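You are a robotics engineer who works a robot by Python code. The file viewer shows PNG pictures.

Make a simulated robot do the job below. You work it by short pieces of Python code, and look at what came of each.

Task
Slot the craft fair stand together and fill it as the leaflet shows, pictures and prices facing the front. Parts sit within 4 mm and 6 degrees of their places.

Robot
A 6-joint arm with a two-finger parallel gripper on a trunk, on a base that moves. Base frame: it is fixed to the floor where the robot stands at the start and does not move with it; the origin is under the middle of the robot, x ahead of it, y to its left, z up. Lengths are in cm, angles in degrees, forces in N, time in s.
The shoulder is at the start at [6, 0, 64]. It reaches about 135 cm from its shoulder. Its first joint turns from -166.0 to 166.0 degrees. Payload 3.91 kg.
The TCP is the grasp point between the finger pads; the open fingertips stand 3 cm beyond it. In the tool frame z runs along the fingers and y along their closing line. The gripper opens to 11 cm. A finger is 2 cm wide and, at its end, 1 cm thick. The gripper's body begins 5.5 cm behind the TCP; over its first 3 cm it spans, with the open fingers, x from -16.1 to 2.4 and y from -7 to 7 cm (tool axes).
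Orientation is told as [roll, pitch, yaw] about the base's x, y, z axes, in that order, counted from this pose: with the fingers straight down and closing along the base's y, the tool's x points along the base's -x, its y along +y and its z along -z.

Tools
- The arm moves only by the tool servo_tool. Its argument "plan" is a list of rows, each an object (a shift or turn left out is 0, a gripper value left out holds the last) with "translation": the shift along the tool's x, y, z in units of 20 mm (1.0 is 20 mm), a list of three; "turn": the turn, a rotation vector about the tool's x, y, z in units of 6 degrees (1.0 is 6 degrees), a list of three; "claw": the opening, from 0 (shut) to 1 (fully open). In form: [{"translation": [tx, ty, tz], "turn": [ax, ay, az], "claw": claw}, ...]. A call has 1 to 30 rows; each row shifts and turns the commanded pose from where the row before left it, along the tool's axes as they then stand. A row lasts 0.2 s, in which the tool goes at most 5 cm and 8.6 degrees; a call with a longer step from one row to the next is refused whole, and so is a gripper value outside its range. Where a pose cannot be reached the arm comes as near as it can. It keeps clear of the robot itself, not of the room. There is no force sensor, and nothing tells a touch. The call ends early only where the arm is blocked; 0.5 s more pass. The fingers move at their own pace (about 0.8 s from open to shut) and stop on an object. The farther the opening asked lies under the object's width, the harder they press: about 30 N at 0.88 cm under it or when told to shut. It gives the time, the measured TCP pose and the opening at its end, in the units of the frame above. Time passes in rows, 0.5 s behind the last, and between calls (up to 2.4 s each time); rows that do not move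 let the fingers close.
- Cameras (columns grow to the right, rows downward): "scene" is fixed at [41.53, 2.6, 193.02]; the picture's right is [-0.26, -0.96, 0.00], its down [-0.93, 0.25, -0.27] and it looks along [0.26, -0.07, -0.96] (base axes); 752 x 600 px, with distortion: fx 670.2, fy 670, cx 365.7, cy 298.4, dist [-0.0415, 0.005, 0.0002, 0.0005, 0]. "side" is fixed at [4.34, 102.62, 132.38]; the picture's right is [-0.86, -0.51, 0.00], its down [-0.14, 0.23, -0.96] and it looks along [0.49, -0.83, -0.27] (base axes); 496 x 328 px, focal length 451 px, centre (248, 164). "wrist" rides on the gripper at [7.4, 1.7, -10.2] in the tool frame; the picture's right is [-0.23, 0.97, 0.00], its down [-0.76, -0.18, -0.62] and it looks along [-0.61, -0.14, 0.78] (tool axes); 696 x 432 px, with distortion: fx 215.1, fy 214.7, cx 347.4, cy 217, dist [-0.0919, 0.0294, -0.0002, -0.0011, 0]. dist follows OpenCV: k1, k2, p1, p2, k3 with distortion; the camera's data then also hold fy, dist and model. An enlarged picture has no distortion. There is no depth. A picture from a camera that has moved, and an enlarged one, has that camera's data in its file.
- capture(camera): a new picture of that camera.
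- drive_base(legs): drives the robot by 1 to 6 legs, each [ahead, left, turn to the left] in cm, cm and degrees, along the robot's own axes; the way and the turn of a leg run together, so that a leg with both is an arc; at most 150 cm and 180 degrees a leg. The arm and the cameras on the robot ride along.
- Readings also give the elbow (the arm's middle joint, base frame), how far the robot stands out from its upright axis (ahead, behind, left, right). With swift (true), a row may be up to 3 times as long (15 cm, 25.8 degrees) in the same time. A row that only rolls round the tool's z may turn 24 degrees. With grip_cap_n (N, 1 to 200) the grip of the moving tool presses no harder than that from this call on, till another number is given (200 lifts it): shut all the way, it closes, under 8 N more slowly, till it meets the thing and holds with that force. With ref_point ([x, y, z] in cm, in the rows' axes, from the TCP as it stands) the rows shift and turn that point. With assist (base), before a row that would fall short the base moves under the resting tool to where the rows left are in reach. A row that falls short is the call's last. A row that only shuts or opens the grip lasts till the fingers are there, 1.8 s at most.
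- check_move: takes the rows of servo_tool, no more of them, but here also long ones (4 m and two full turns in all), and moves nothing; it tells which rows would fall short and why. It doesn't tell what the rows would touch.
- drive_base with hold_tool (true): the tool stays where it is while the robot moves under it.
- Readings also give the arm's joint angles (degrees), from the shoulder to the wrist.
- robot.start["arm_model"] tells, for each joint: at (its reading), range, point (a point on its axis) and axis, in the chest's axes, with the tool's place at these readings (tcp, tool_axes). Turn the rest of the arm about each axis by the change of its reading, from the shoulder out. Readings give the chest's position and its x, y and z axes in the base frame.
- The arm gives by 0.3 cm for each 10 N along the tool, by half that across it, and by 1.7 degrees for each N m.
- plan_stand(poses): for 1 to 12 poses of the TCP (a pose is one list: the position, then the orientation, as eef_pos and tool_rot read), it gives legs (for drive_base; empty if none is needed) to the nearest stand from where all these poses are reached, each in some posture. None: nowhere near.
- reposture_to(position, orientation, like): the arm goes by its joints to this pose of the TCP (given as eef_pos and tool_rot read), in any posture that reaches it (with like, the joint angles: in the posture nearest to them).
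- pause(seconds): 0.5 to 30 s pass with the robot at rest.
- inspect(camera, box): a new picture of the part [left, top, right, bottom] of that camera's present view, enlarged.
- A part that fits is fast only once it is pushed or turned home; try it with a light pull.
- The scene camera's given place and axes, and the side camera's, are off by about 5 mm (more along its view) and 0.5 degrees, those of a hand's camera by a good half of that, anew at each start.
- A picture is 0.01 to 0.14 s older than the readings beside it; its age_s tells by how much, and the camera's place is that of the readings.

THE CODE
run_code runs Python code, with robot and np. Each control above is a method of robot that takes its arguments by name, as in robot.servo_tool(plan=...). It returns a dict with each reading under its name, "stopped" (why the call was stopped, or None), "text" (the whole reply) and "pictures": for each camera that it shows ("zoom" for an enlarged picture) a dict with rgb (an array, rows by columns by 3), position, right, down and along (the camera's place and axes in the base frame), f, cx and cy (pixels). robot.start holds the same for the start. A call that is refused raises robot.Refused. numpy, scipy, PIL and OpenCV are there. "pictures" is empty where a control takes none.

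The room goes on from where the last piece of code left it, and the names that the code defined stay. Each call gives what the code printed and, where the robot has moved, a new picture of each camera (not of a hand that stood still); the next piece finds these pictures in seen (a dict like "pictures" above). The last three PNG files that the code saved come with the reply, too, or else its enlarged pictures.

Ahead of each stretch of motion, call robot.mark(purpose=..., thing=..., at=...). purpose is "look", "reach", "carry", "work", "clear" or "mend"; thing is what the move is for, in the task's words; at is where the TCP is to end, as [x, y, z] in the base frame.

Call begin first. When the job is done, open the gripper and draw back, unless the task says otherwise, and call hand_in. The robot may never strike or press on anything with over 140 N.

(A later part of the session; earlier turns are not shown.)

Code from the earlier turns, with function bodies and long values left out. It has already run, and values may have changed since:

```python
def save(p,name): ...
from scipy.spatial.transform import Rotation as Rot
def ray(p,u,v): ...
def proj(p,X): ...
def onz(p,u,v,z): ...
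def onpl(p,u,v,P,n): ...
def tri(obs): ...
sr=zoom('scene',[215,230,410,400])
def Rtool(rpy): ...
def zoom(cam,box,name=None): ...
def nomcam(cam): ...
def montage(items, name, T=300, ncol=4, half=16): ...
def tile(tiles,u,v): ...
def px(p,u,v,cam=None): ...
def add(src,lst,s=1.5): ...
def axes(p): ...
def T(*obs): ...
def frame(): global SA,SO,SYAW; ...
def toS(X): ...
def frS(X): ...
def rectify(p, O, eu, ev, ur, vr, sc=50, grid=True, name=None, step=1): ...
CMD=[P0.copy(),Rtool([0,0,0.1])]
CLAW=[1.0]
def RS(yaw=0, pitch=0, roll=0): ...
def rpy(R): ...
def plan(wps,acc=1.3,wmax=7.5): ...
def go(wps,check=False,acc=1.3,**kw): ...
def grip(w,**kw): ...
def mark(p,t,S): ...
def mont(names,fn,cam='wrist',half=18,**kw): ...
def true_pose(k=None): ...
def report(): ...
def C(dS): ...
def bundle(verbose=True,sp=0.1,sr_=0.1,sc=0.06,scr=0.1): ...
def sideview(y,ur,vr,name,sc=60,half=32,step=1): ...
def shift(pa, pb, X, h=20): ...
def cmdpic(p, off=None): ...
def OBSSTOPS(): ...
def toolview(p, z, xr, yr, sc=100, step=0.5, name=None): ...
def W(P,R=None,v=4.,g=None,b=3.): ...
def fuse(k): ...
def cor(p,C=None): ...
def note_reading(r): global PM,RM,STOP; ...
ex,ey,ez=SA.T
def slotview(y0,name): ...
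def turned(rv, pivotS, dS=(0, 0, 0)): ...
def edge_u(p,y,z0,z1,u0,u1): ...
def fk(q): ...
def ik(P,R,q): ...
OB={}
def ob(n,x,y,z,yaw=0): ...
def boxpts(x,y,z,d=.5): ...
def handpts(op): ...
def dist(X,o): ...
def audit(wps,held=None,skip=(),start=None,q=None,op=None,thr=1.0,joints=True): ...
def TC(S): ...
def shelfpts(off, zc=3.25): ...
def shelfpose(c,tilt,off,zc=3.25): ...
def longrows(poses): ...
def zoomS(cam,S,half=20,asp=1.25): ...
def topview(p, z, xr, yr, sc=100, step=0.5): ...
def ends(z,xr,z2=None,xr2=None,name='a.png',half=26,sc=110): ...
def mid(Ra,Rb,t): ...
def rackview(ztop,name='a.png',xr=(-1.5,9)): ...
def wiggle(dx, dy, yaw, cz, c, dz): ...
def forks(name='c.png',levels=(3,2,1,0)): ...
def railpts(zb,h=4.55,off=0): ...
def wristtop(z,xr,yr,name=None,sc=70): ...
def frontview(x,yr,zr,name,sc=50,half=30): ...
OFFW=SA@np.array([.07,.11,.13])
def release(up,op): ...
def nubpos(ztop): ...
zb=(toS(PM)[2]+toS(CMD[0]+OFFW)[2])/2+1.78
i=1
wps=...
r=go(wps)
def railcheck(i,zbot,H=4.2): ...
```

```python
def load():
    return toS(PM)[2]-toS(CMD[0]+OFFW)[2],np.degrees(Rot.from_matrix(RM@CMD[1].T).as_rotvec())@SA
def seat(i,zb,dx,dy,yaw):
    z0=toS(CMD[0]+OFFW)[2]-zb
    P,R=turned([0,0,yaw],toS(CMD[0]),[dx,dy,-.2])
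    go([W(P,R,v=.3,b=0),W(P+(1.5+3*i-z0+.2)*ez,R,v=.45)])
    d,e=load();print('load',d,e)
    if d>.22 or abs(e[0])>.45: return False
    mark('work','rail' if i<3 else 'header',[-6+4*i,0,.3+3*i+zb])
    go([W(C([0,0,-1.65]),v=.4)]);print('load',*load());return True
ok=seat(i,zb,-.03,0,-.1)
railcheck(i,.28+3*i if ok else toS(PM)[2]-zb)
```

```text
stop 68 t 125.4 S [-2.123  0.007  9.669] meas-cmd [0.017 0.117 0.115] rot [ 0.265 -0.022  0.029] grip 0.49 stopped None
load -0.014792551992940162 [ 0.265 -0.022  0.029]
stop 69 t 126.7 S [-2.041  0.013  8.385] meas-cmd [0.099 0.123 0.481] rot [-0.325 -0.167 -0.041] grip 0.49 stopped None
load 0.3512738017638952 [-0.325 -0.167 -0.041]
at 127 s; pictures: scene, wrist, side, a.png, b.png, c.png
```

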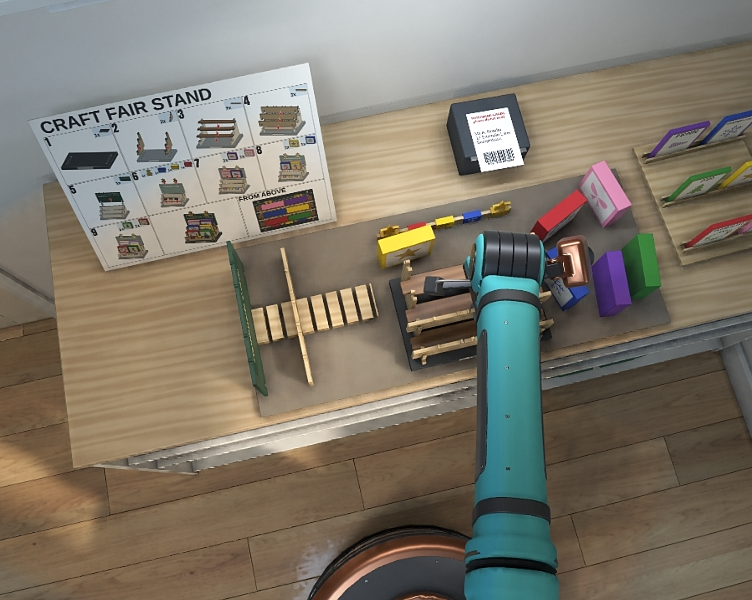

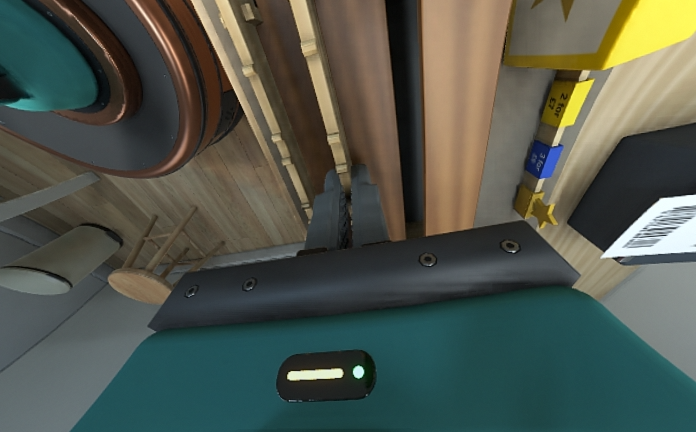

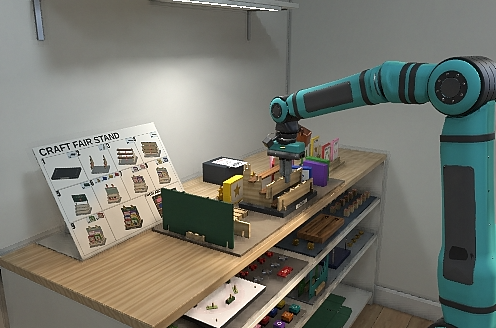

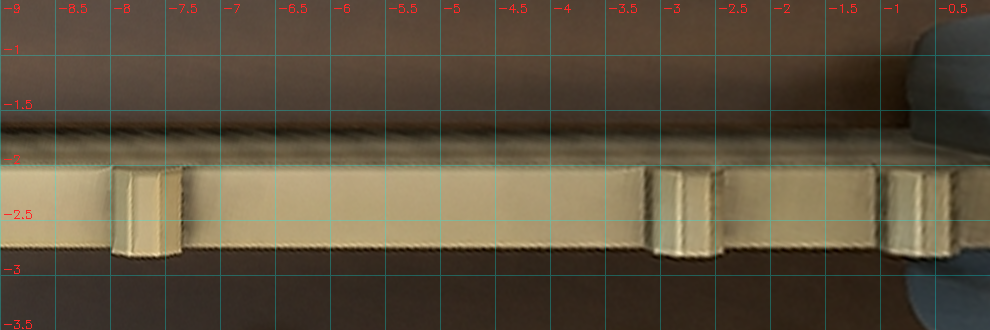

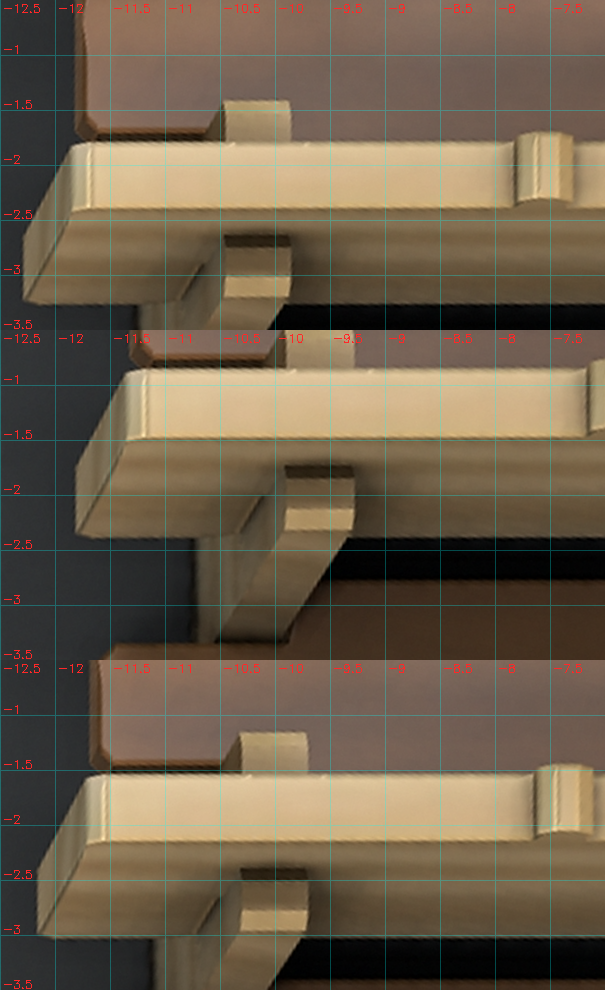

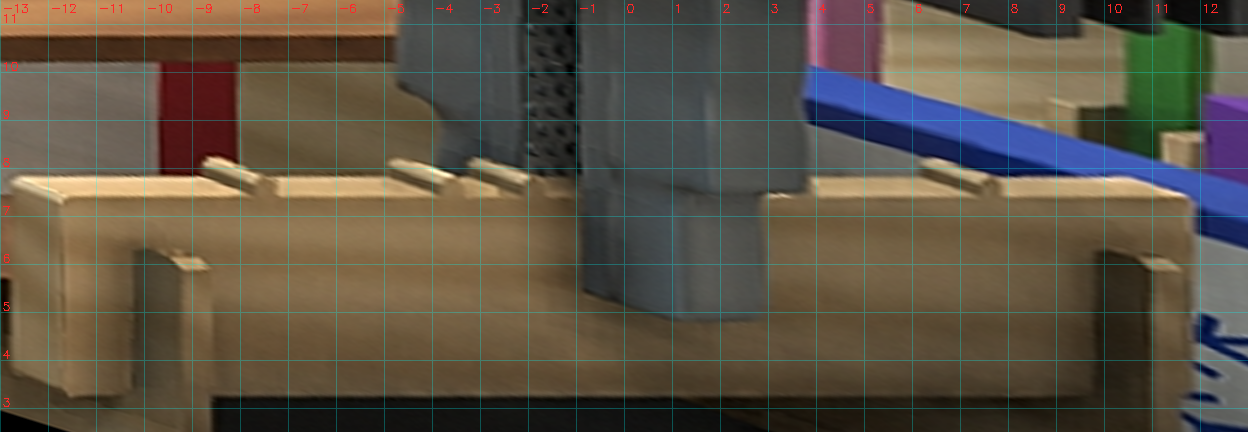

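```python
mark('clear','rail',[-2,0,13])
release(.35,1.35)
ob('rail1',(-2.3,-1.7),(-11.8,11.8),(3.2,7.8))
mark('reach','rail',[5.1,28.85,3.4])
wps=[W(C([0,0,2.5]),v=2,b=0),W(TC([-2,0,15.5]),b=3),W(TC([3.5,25,18]),RS(-8),b=5),W(TC([5.05,28.8,11]),RS(.1),b=1.5),W(TC([5.05,28.8,6.4]),v=2)]
audit(wps,joints=False)
r=go(wps)
rackview(2.42)
```

```text
stop 70 t 127.5 S [-2.14  -0.01   8.356] meas-cmd [0.    0.1   0.102] rot [-0.094 -0.091 -0.008] grip 1.4 stopped None
20 rows; near: [(('f+', 'rail1'), (0.3, 0.0)), (('f-', 'rail1'), (0.44, 1.7)), (('f+', 'sh1'), (0.58, 0.0)), (('f+', 'sh1t'), (0.58, 0.0)), (('f+', 'r2'), (0.65, 20.0)), (('f-', 'r2'), (0.78, 20.0))]
stop 71 t 132.0 S [ 5.339 28.908  6.323] meas-cmd [0.359 0.218 0.053] rot [-0.086  0.077 -0.25 ] grip 1.4 stopped None
at 132 s; pictures: scene, wrist, side, a.png
```

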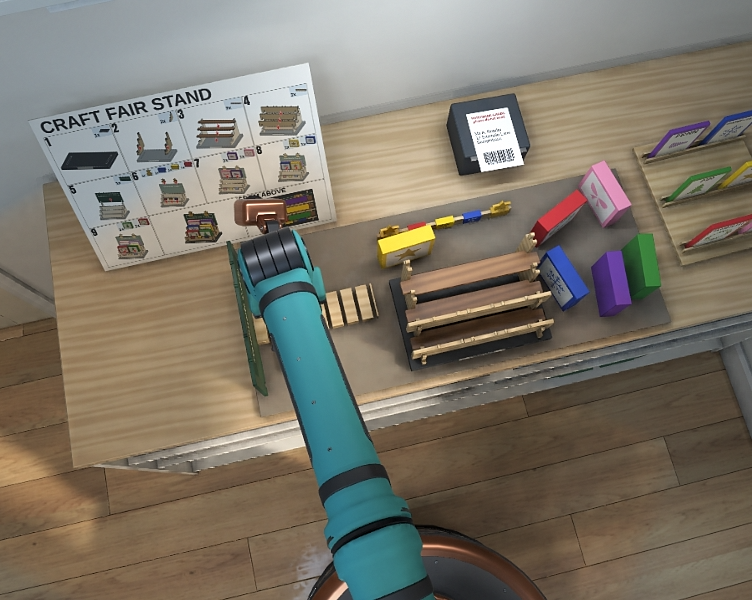

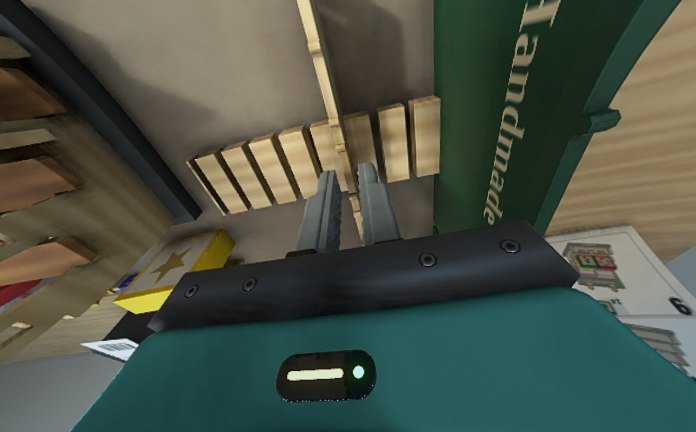

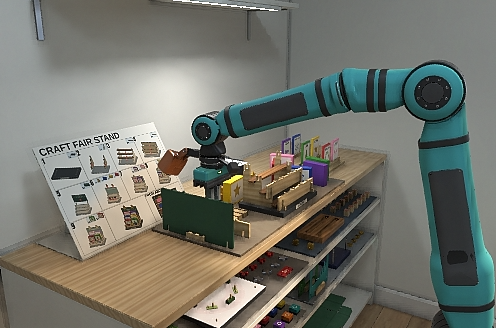

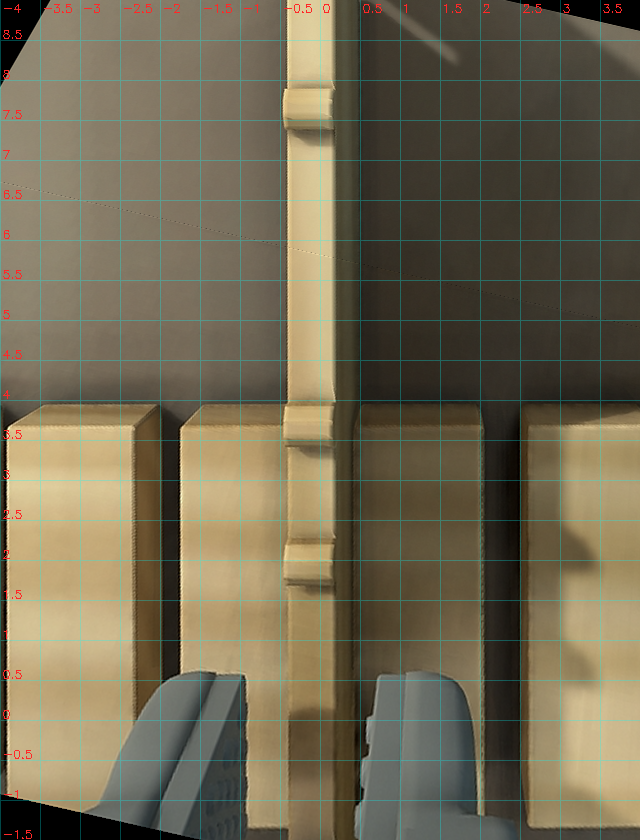

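```python
r=go([W(C([-.06,-.08,-.5]),v=1,b=0),W(C([-.06,-.08,-2.95]),v=1.3)])
r=grip(0)
assert .45<r['grip_width']<.65
zb=(toS(PM)[2]+toS(CMD[0]+OFFW)[2])/2+1.78;print(zb)
del OB['r2']
i=2
mark('carry','rail',[2,0,6.2+zb])
wps=[W(C([0,0,2.5]),v=1.5,b=0),W(C([0,0,16.5]),b=4),W(TC([-6+4*i,0,14.3+zb]),RS(-89.9),b=2),W(TC([1.94,0,3.9+3*i+zb]),v=2.5)]
st,q=audit(wps,held=(railpts(zb),.6),skip=('rack','mat','table'),joints=False)
r=go(wps)
railcheck(i,toS(PM)[2]-zb)
```

```text
stop 72 t 133.2 S [ 5.115 28.843  3.36 ] meas-cmd [0.195 0.233 0.04 ] rot [-0.159  0.144 -0.264] grip 1.4 stopped None
stop 73 t 134.2 S [ 5.109 28.902  3.359] meas-cmd [0.189 0.292 0.039] rot [-0.099  0.145 -0.198] grip 0.48 stopped None
5.184406565253375
21 rows; near: [(('held', 'forkL2a'), (0.5, 21.0)), (('held', 'forkR2a'), (0.5, 21.0)), (('held', 'forkL2b'), (0.51, 21.0)), (('held', 'forkR2b'), (0.51, 21.0))]
stop 74 t 139.0 S [ 1.852 -0.277 15.042] meas-cmd [-0.018 -0.167  0.088] rot [-0.092 -0.022 -0.058] grip 0.48 stopped None
at 139 s; pictures: scene, wrist, side, a.png, b.png, c.png
```

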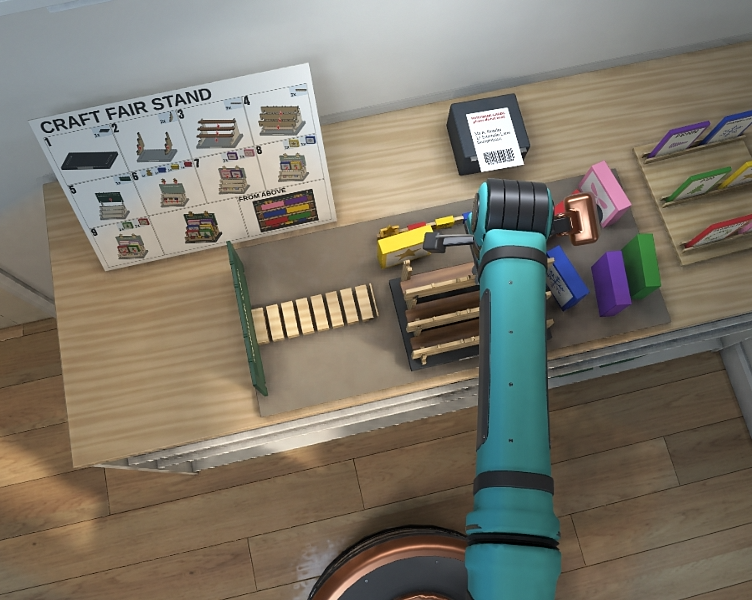

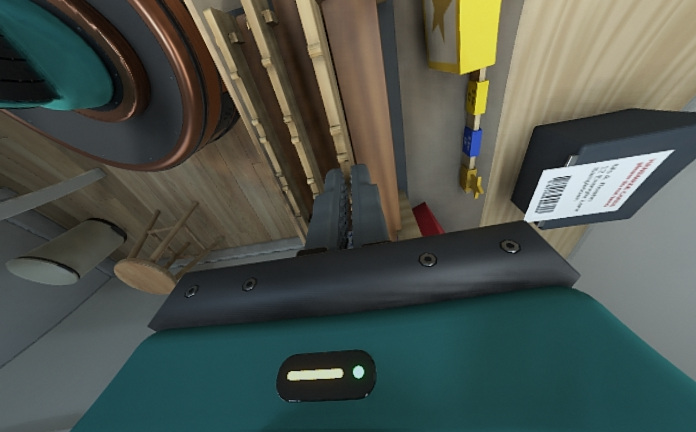

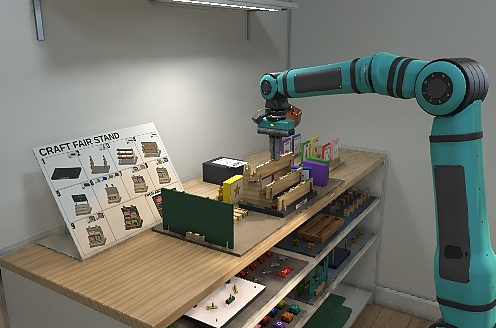

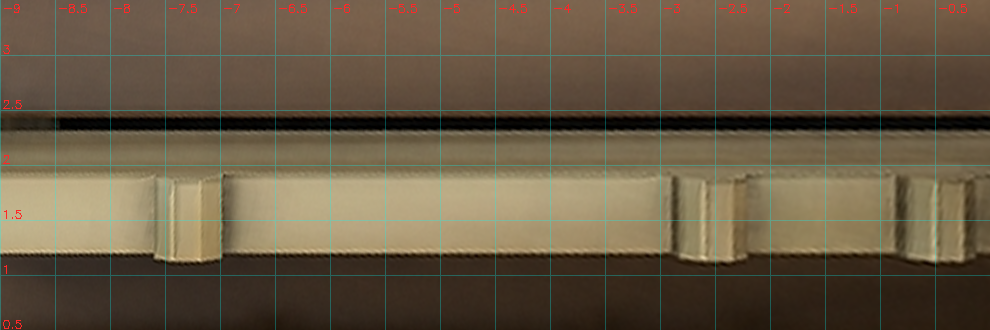

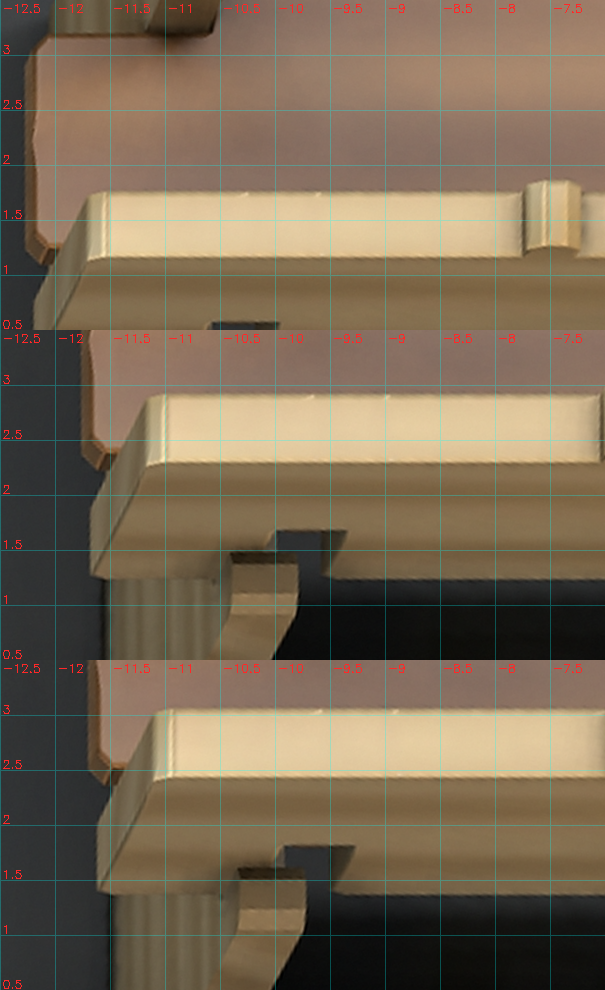

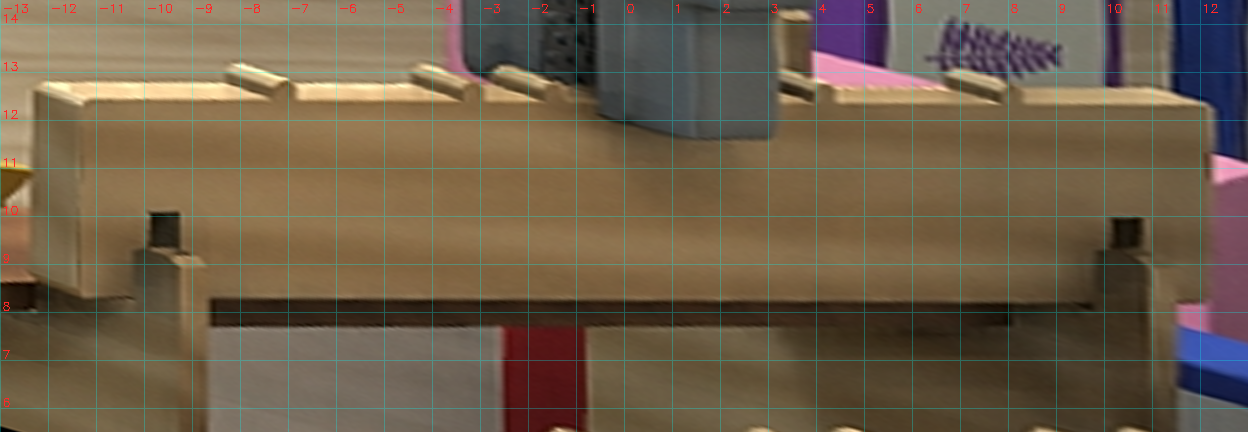

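```python
zb=toS(PM)[2]-8.24
railcheck(i,8.24)
sr2=zoom('scene',[215,230,410,400])
print('header',shift(sr,sr2,frS([16.5,36.6,10.5]),h=20),shift(sr,sr2,frS([-6.5,36.6,10.5]),h=20),'mat',shift(sr,sr2,frS([-9.7,38.1,-1.8]),h=14))
```

```text
header (array([ 0.   , -0.001], dtype=float32), 1.0) (array([0.003, 0.001], dtype=float32), 0.994) mat None
at 139 s; pictures: a.png, b.png, c.png
```

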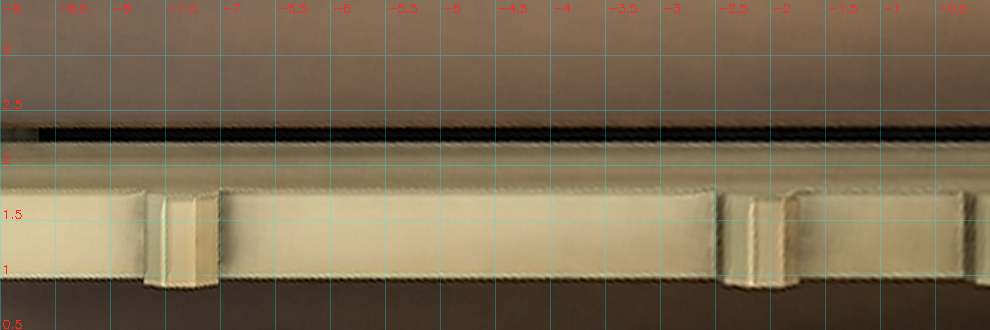

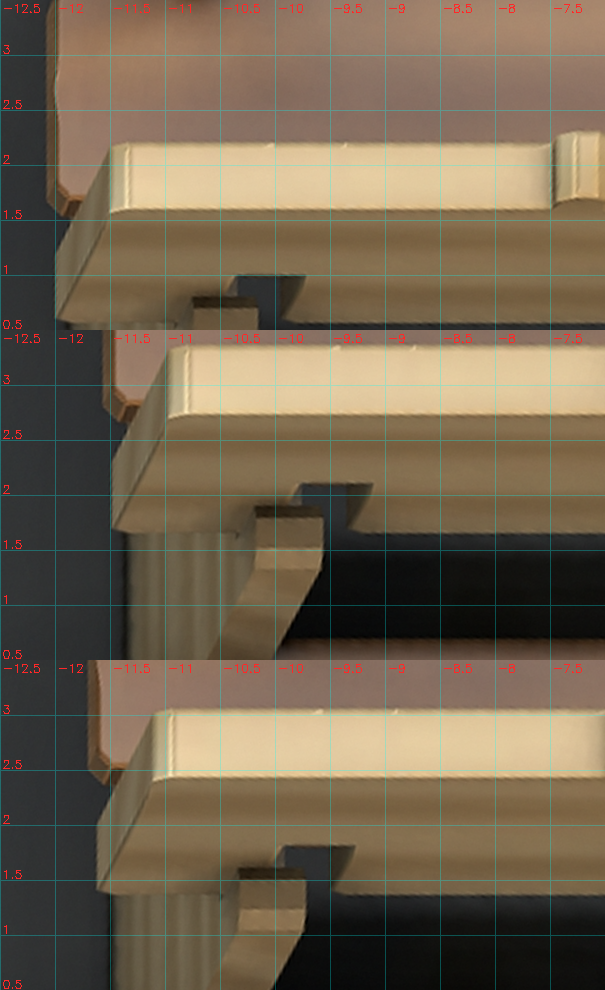

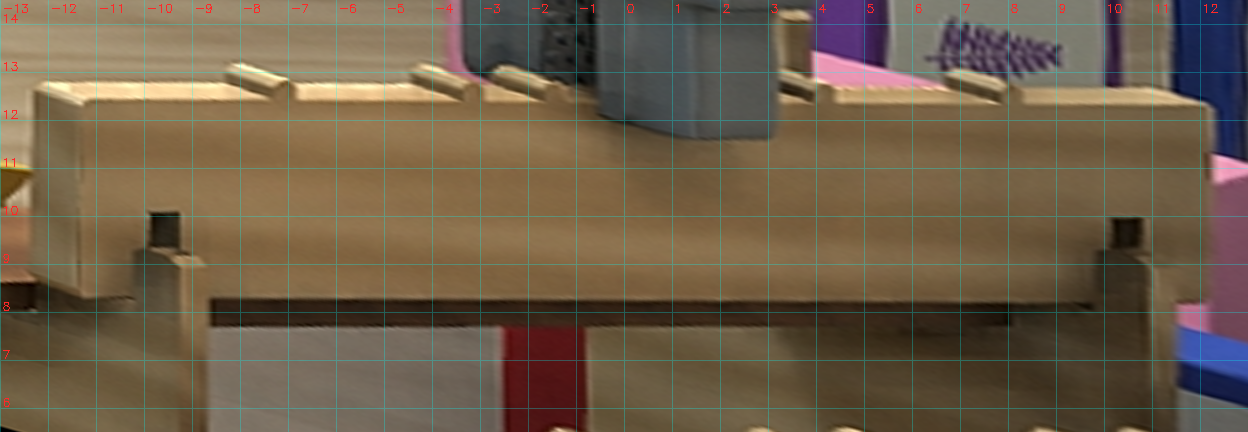

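```python
mark('mend','rail',[2,0,6.2+zb])
r=go([W(C([0.02,.24,0]),v=.2)])
railcheck(i,8.24)
```

```text
stop 75 t 140.2 S [ 1.922 -0.032 15.008] meas-cmd [ 0.032 -0.162  0.053] rot [-0.001  0.066 -0.053] grip 0.48 stopped None
at 140 s; pictures: scene, wrist, side, a.png, b.png, c.png
```

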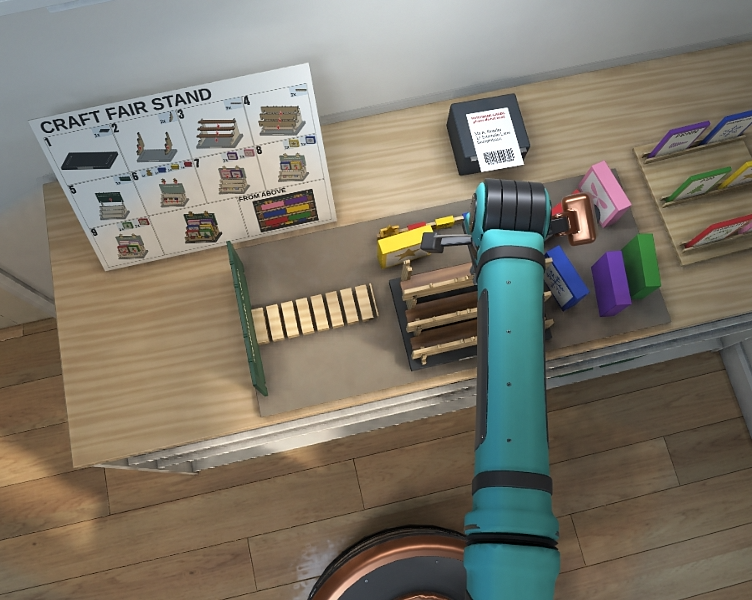

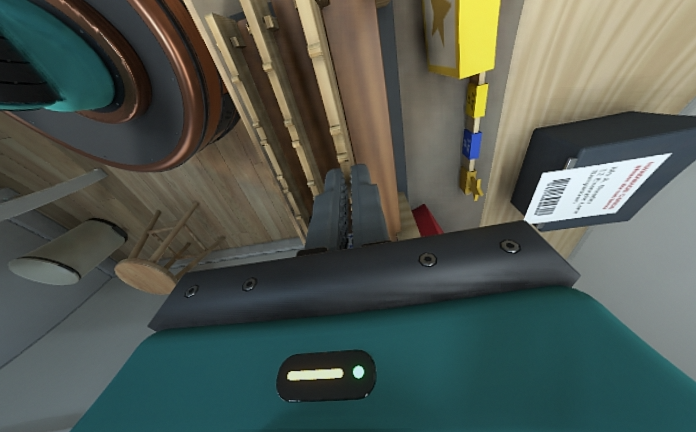

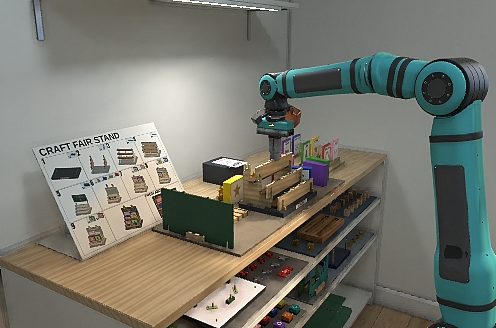

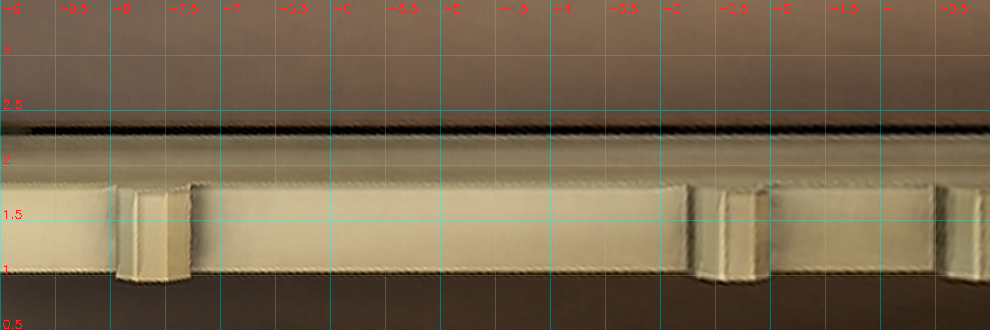

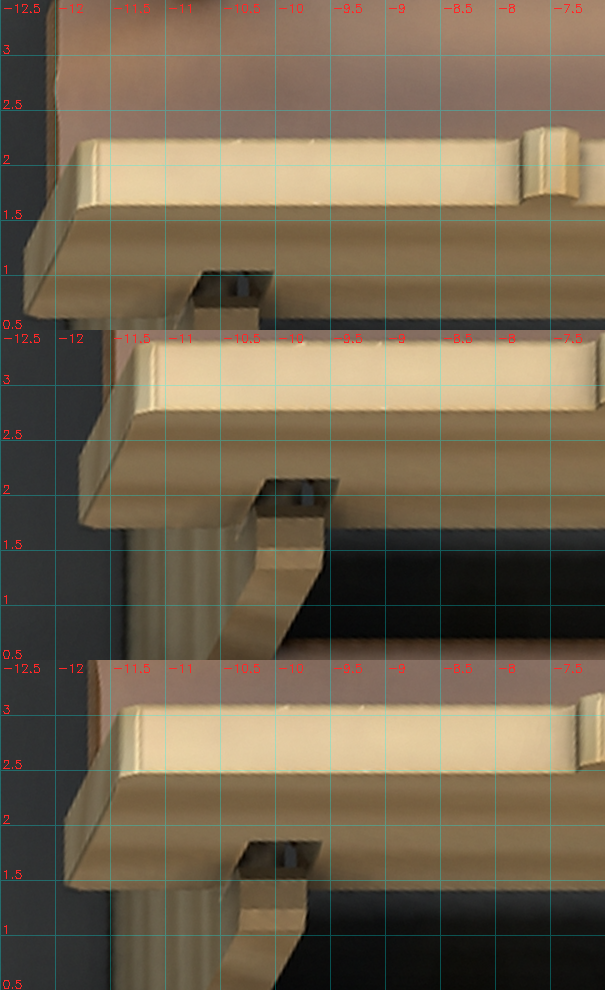

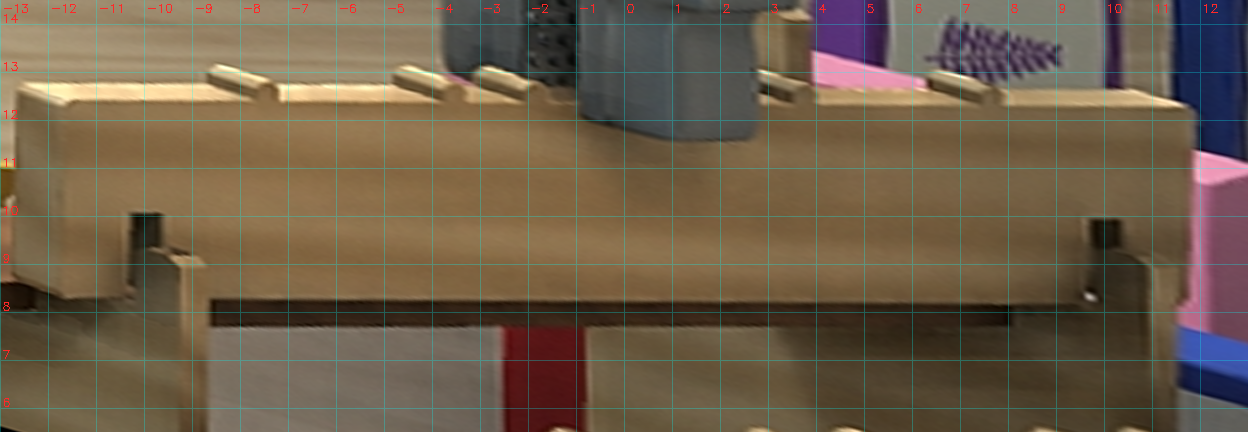

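```python
ok=seat(i,zb,0,0,0)
railcheck(i,.25+3*i if ok else toS(PM)[2]-zb)
```

```text
stop 76 t 141.2 S [ 1.906  0.22  14.328] meas-cmd [0.016 0.09  0.155] rot [ 0.015  0.124 -0.078] grip 0.48 stopped None
load 0.02527687309488158 [ 0.015  0.124 -0.078]
stop 77 t 142.5 S [ 1.907  0.142 13.144] meas-cmd [0.017 0.012 0.621] rot [-0.066 -0.145 -0.092] grip 0.48 stopped None
load 0.4914456461696375 [-0.066 -0.145 -0.092]
at 142 s; pictures: scene, wrist, side, a.png, b.png, c.png
```

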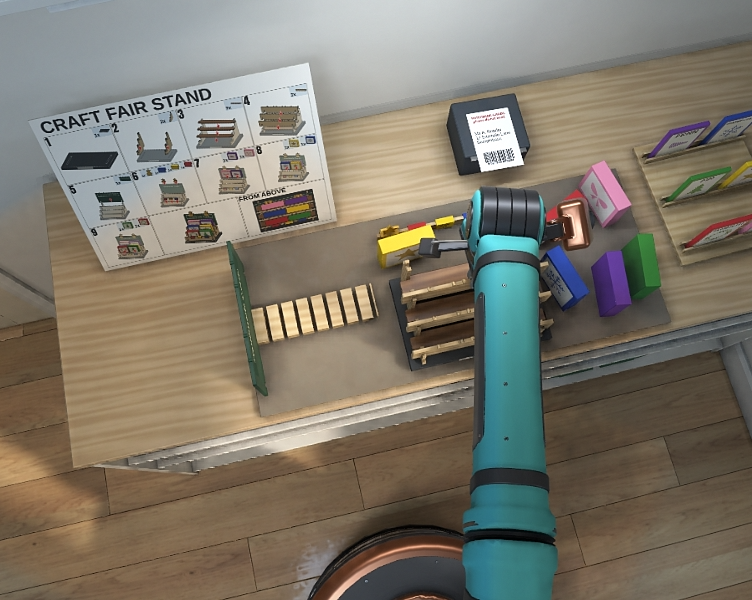

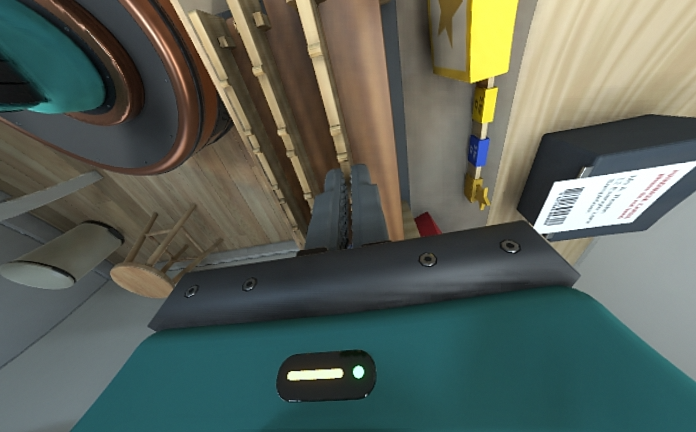

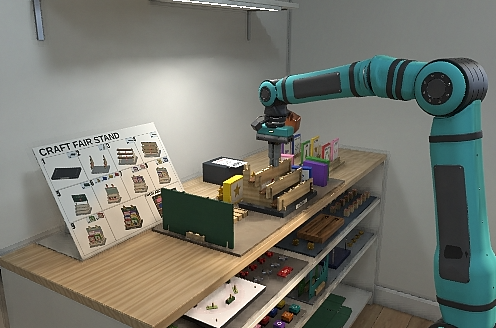

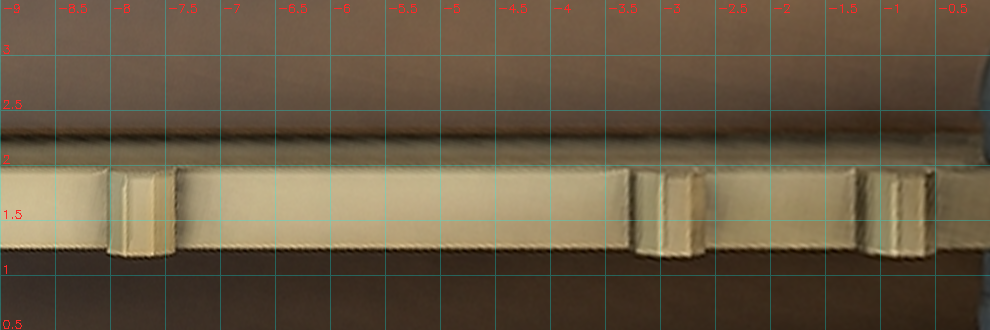

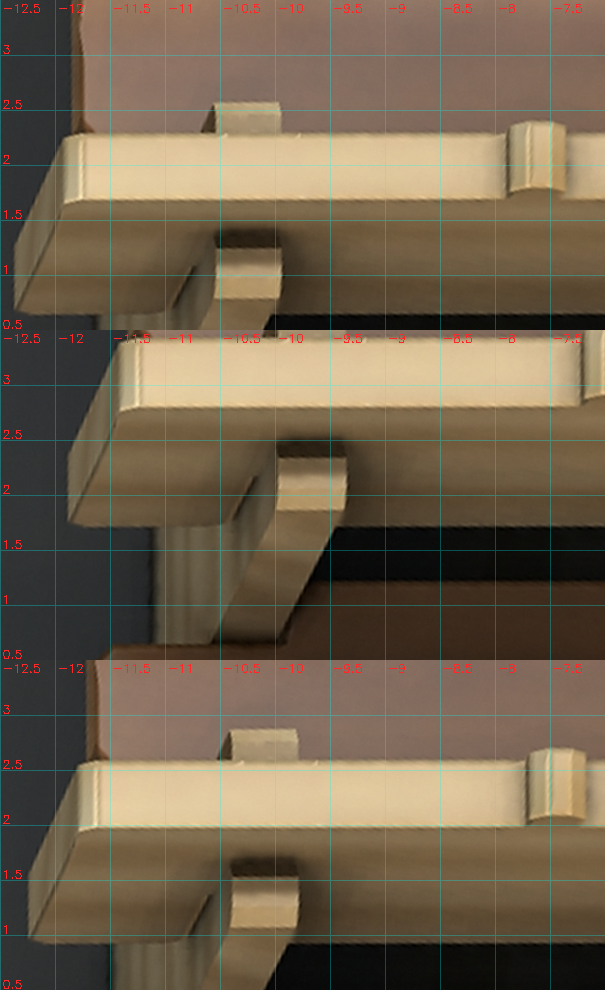

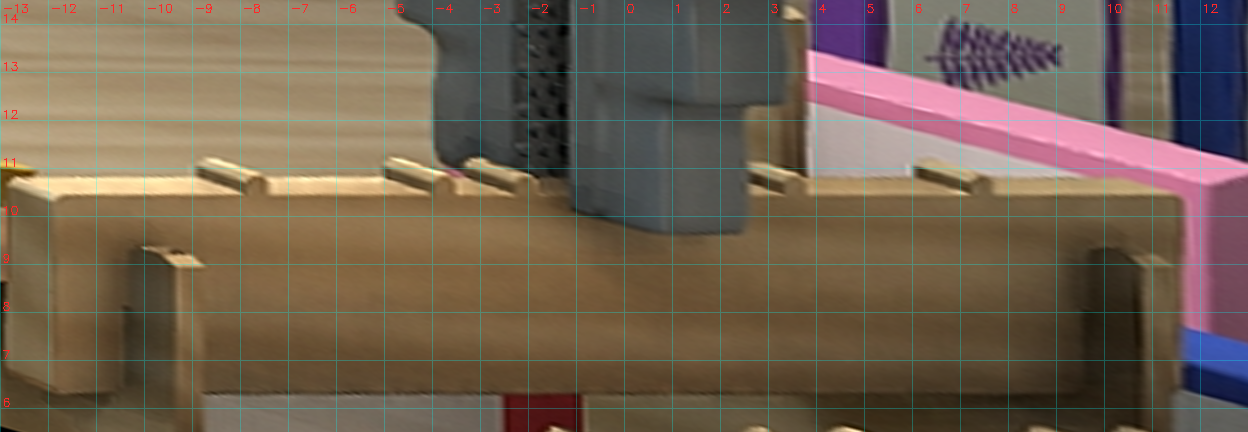

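```python
mark('clear','rail',[2,0,17])
def release(up,op,dy=0,dx=0):
    rows,Pk,Rk,Gk=plan([W(C([dx,dy,up]),v=.5)]) if up else([],[CMD[0]],0,0)
    r=robot.servo_tool(plan=rows+[{'claw':op/11.}]);CMD[0]=Pk[-1];CLAW[0]=op/11.;note_reading(r);return r
release(.5,1.8,dy=-.1)
ob('rail2',(1.7,2.3),(-11.8,11.8),(6.2,10.8))
mark('reach','header',[5.1,36.6,10.5])
wps=[W(C([0,0,1.5]),v=2,b=0),W(TC([2,1,18.5]),b=3),W(TC([4.8,33,19]),RS(-5),b=4),W(TC([4.95,36.5,14.4]),RS(.2),v=2.5)]
audit(wps,joints=False)
r=go(wps)
rackview(10.45)
forks()
```

```text
stop 78 t 143.4 S [ 1.925 -0.002 13.127] meas-cmd [ 0.035 -0.032  0.105] rot [-0.126  0.153 -0.097] grip 1.79 stopped None
18 rows; near: [(('f+', 'rail2'), (0.56, 0.3)), (('f-', 'rail2'), (0.64, 0.3)), (('f+', 'h'), (0.64, 18.0)), (('f-', 'h'), (0.86, 18.0))]
stop 79 t 148.4 S [ 5.067 36.428 14.275] meas-cmd [0.187 0.038 0.005] rot [-0.024  0.114 -0.122] grip 1.79 stopped None
at 148 s; pictures: scene, wrist, side, a.png, c.png
```

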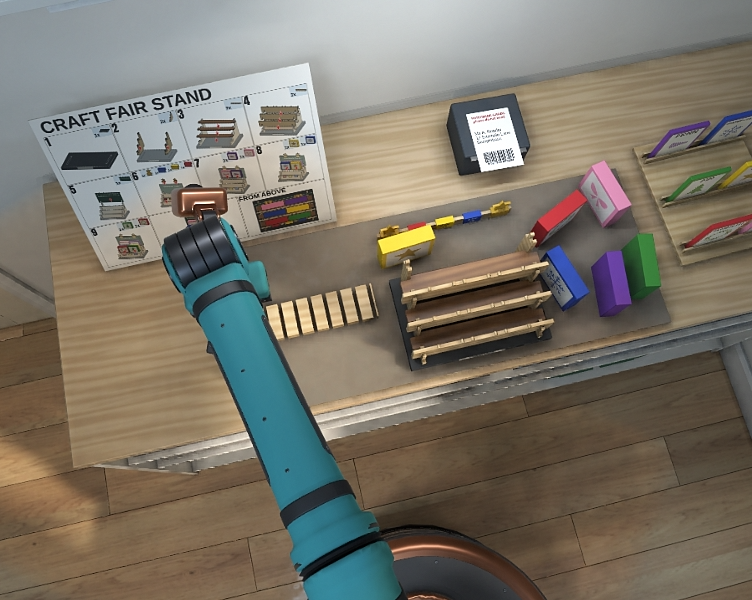

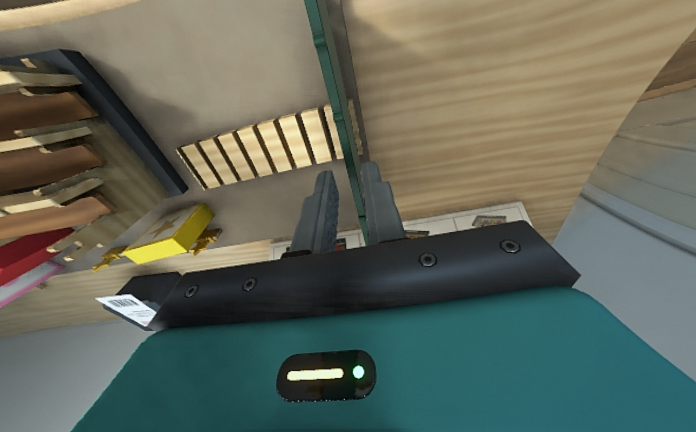

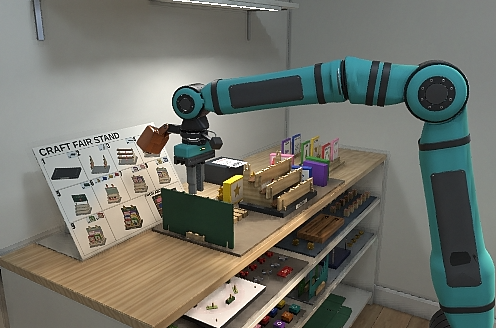

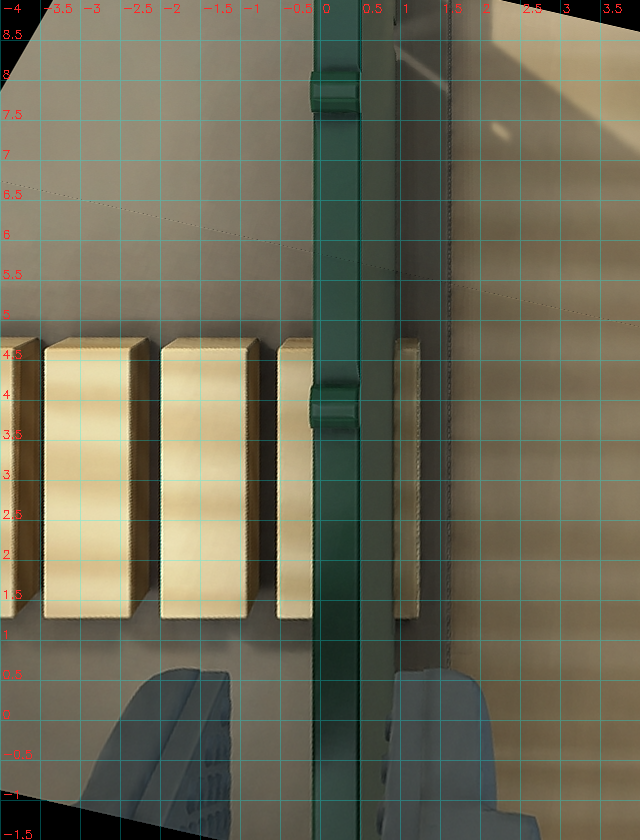

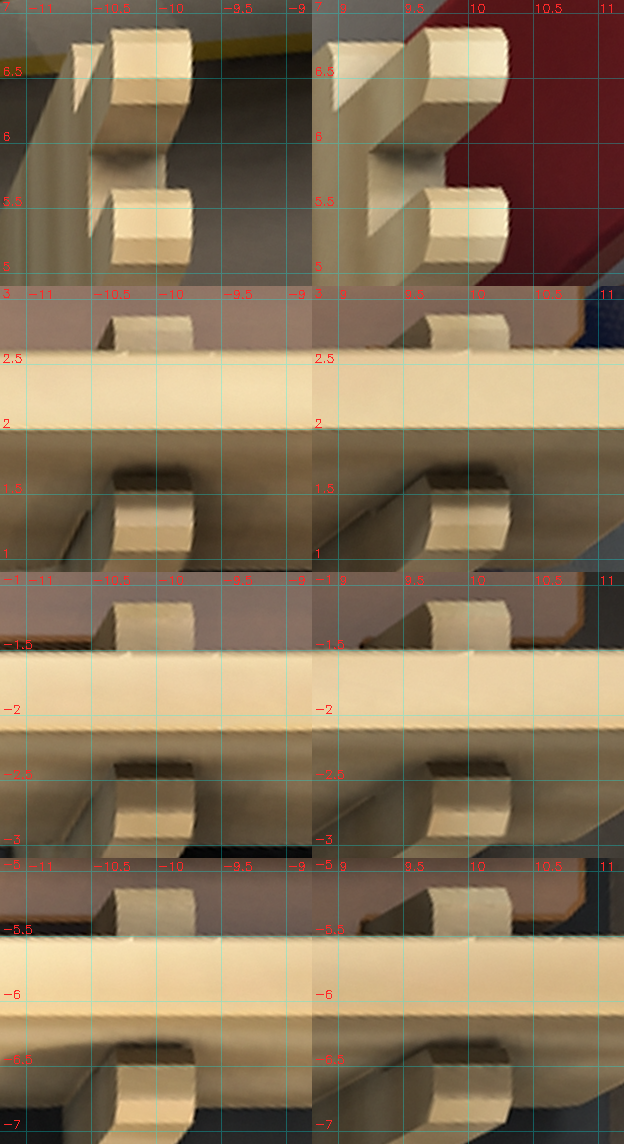

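```python
r=go([W(C([.07,.15,-.7]),v=1,b=0),W(C([.07,.15,-3.75]),v=1.5)])
r=grip(0)
assert .45<r['grip_width']<.65
zb=(toS(PM)[2]+toS(CMD[0]+OFFW)[2])/2+1.78;print(zb)
del OB['h']
i=3
mark('carry','header',[6,0,9.2+zb])
wps=[W(C([0,0,2.5]),v=1.2,b=0),W(C([0,-4,17.5]),b=6),W(TC([6,1,15.8+zb]),RS(-89.9),b=2),W(TC([5.97,0.05,13.0+zb]),v=2)]
st,q=audit(wps,held=(railpts(zb,12.6),.6),skip=('rack','mat','table'))
```

```text
stop 80 t 149.6 S [ 5.057 36.555 10.727] meas-cmd [0.107 0.015 0.207] rot [-0.005  0.071 -0.111] grip 1.79 stopped None
stop 81 t 150.2 S [ 5.036 36.535 10.717] meas-cmd [ 0.086 -0.005  0.197] rot [-0.012  0.08  -0.17 ] grip 0.56 stopped None
12.46335679191685
22 rows; near: [(('held', 'forkL3a'), (0.6, 22.0)), (('held', 'forkR3a'), (0.6, 22.0)), (('held', 'forkR3b'), (0.6, 22.0)), (('held', 'forkL3b'), (0.61, 22.0))]
  q end [19. 10.  0. 78.  0. 92. 73.] min [-12.   6.   0.  75.   0.  76.  10.] max [19. 10.  0. 96.  0. 95. 74.] maxstep [2. 1. 0. 4. 0. 4. 6.]
at 150 s; pictures: scene, wrist, side
```

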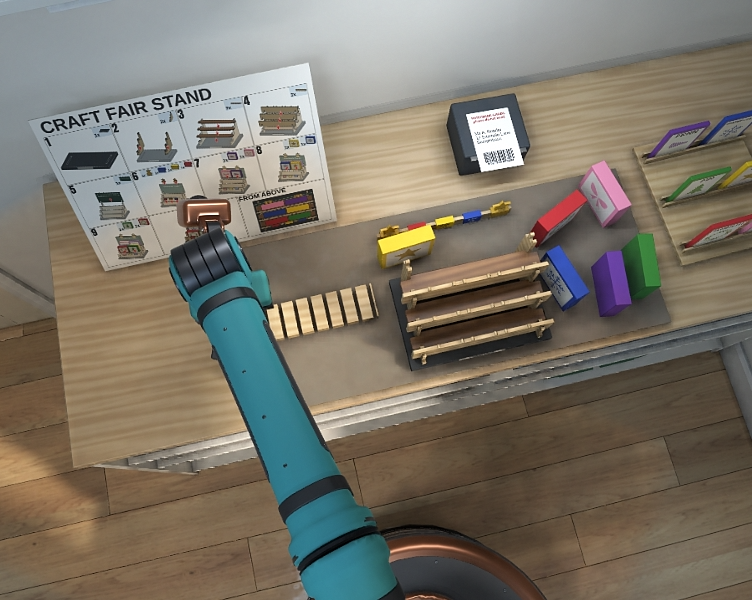

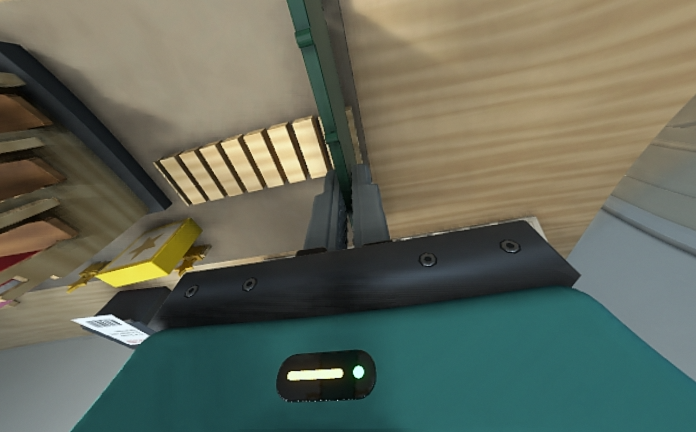

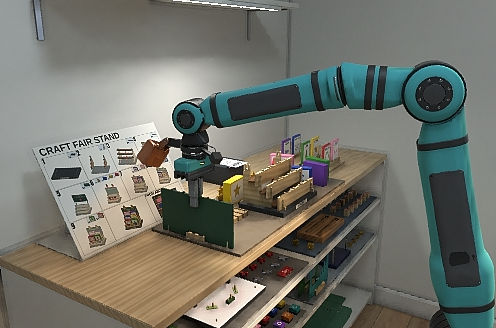

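```python
wps[-1]=W(TC([5.97,0.05,14.4+zb]),v=2)
r=go(wps)
def headcheck(zbot):
    x=6
    p=zoomS('scene',[x,10,zbot],24);b=topview(p,zbot,(x-1.5,x+1.5),(7,12.5),sc=110);c=topview(p,12.35,(x-1.5,x+1.5),(7,12.5),sc=110)
    save(np.vstack([b,c]),'b.png')
    frontview(x-.3,(-13,13),(8,zbot+13),'c.png',sc=45,half=32)
    wristtop(zbot,(x-1.5,x+2),(0,10.5),'a.png',sc=100)
headcheck(toS(PM)[2]-zb)
```

```text
stop 82 t 155.6 S [ 5.964 -0.088 26.933] meas-cmd [ 0.064 -0.028  0.2  ] rot [-0.001  0.081 -0.07 ] grip 0.56 stopped None
at 156 s; pictures: scene, wrist, side, b.png, c.png, a.png
```

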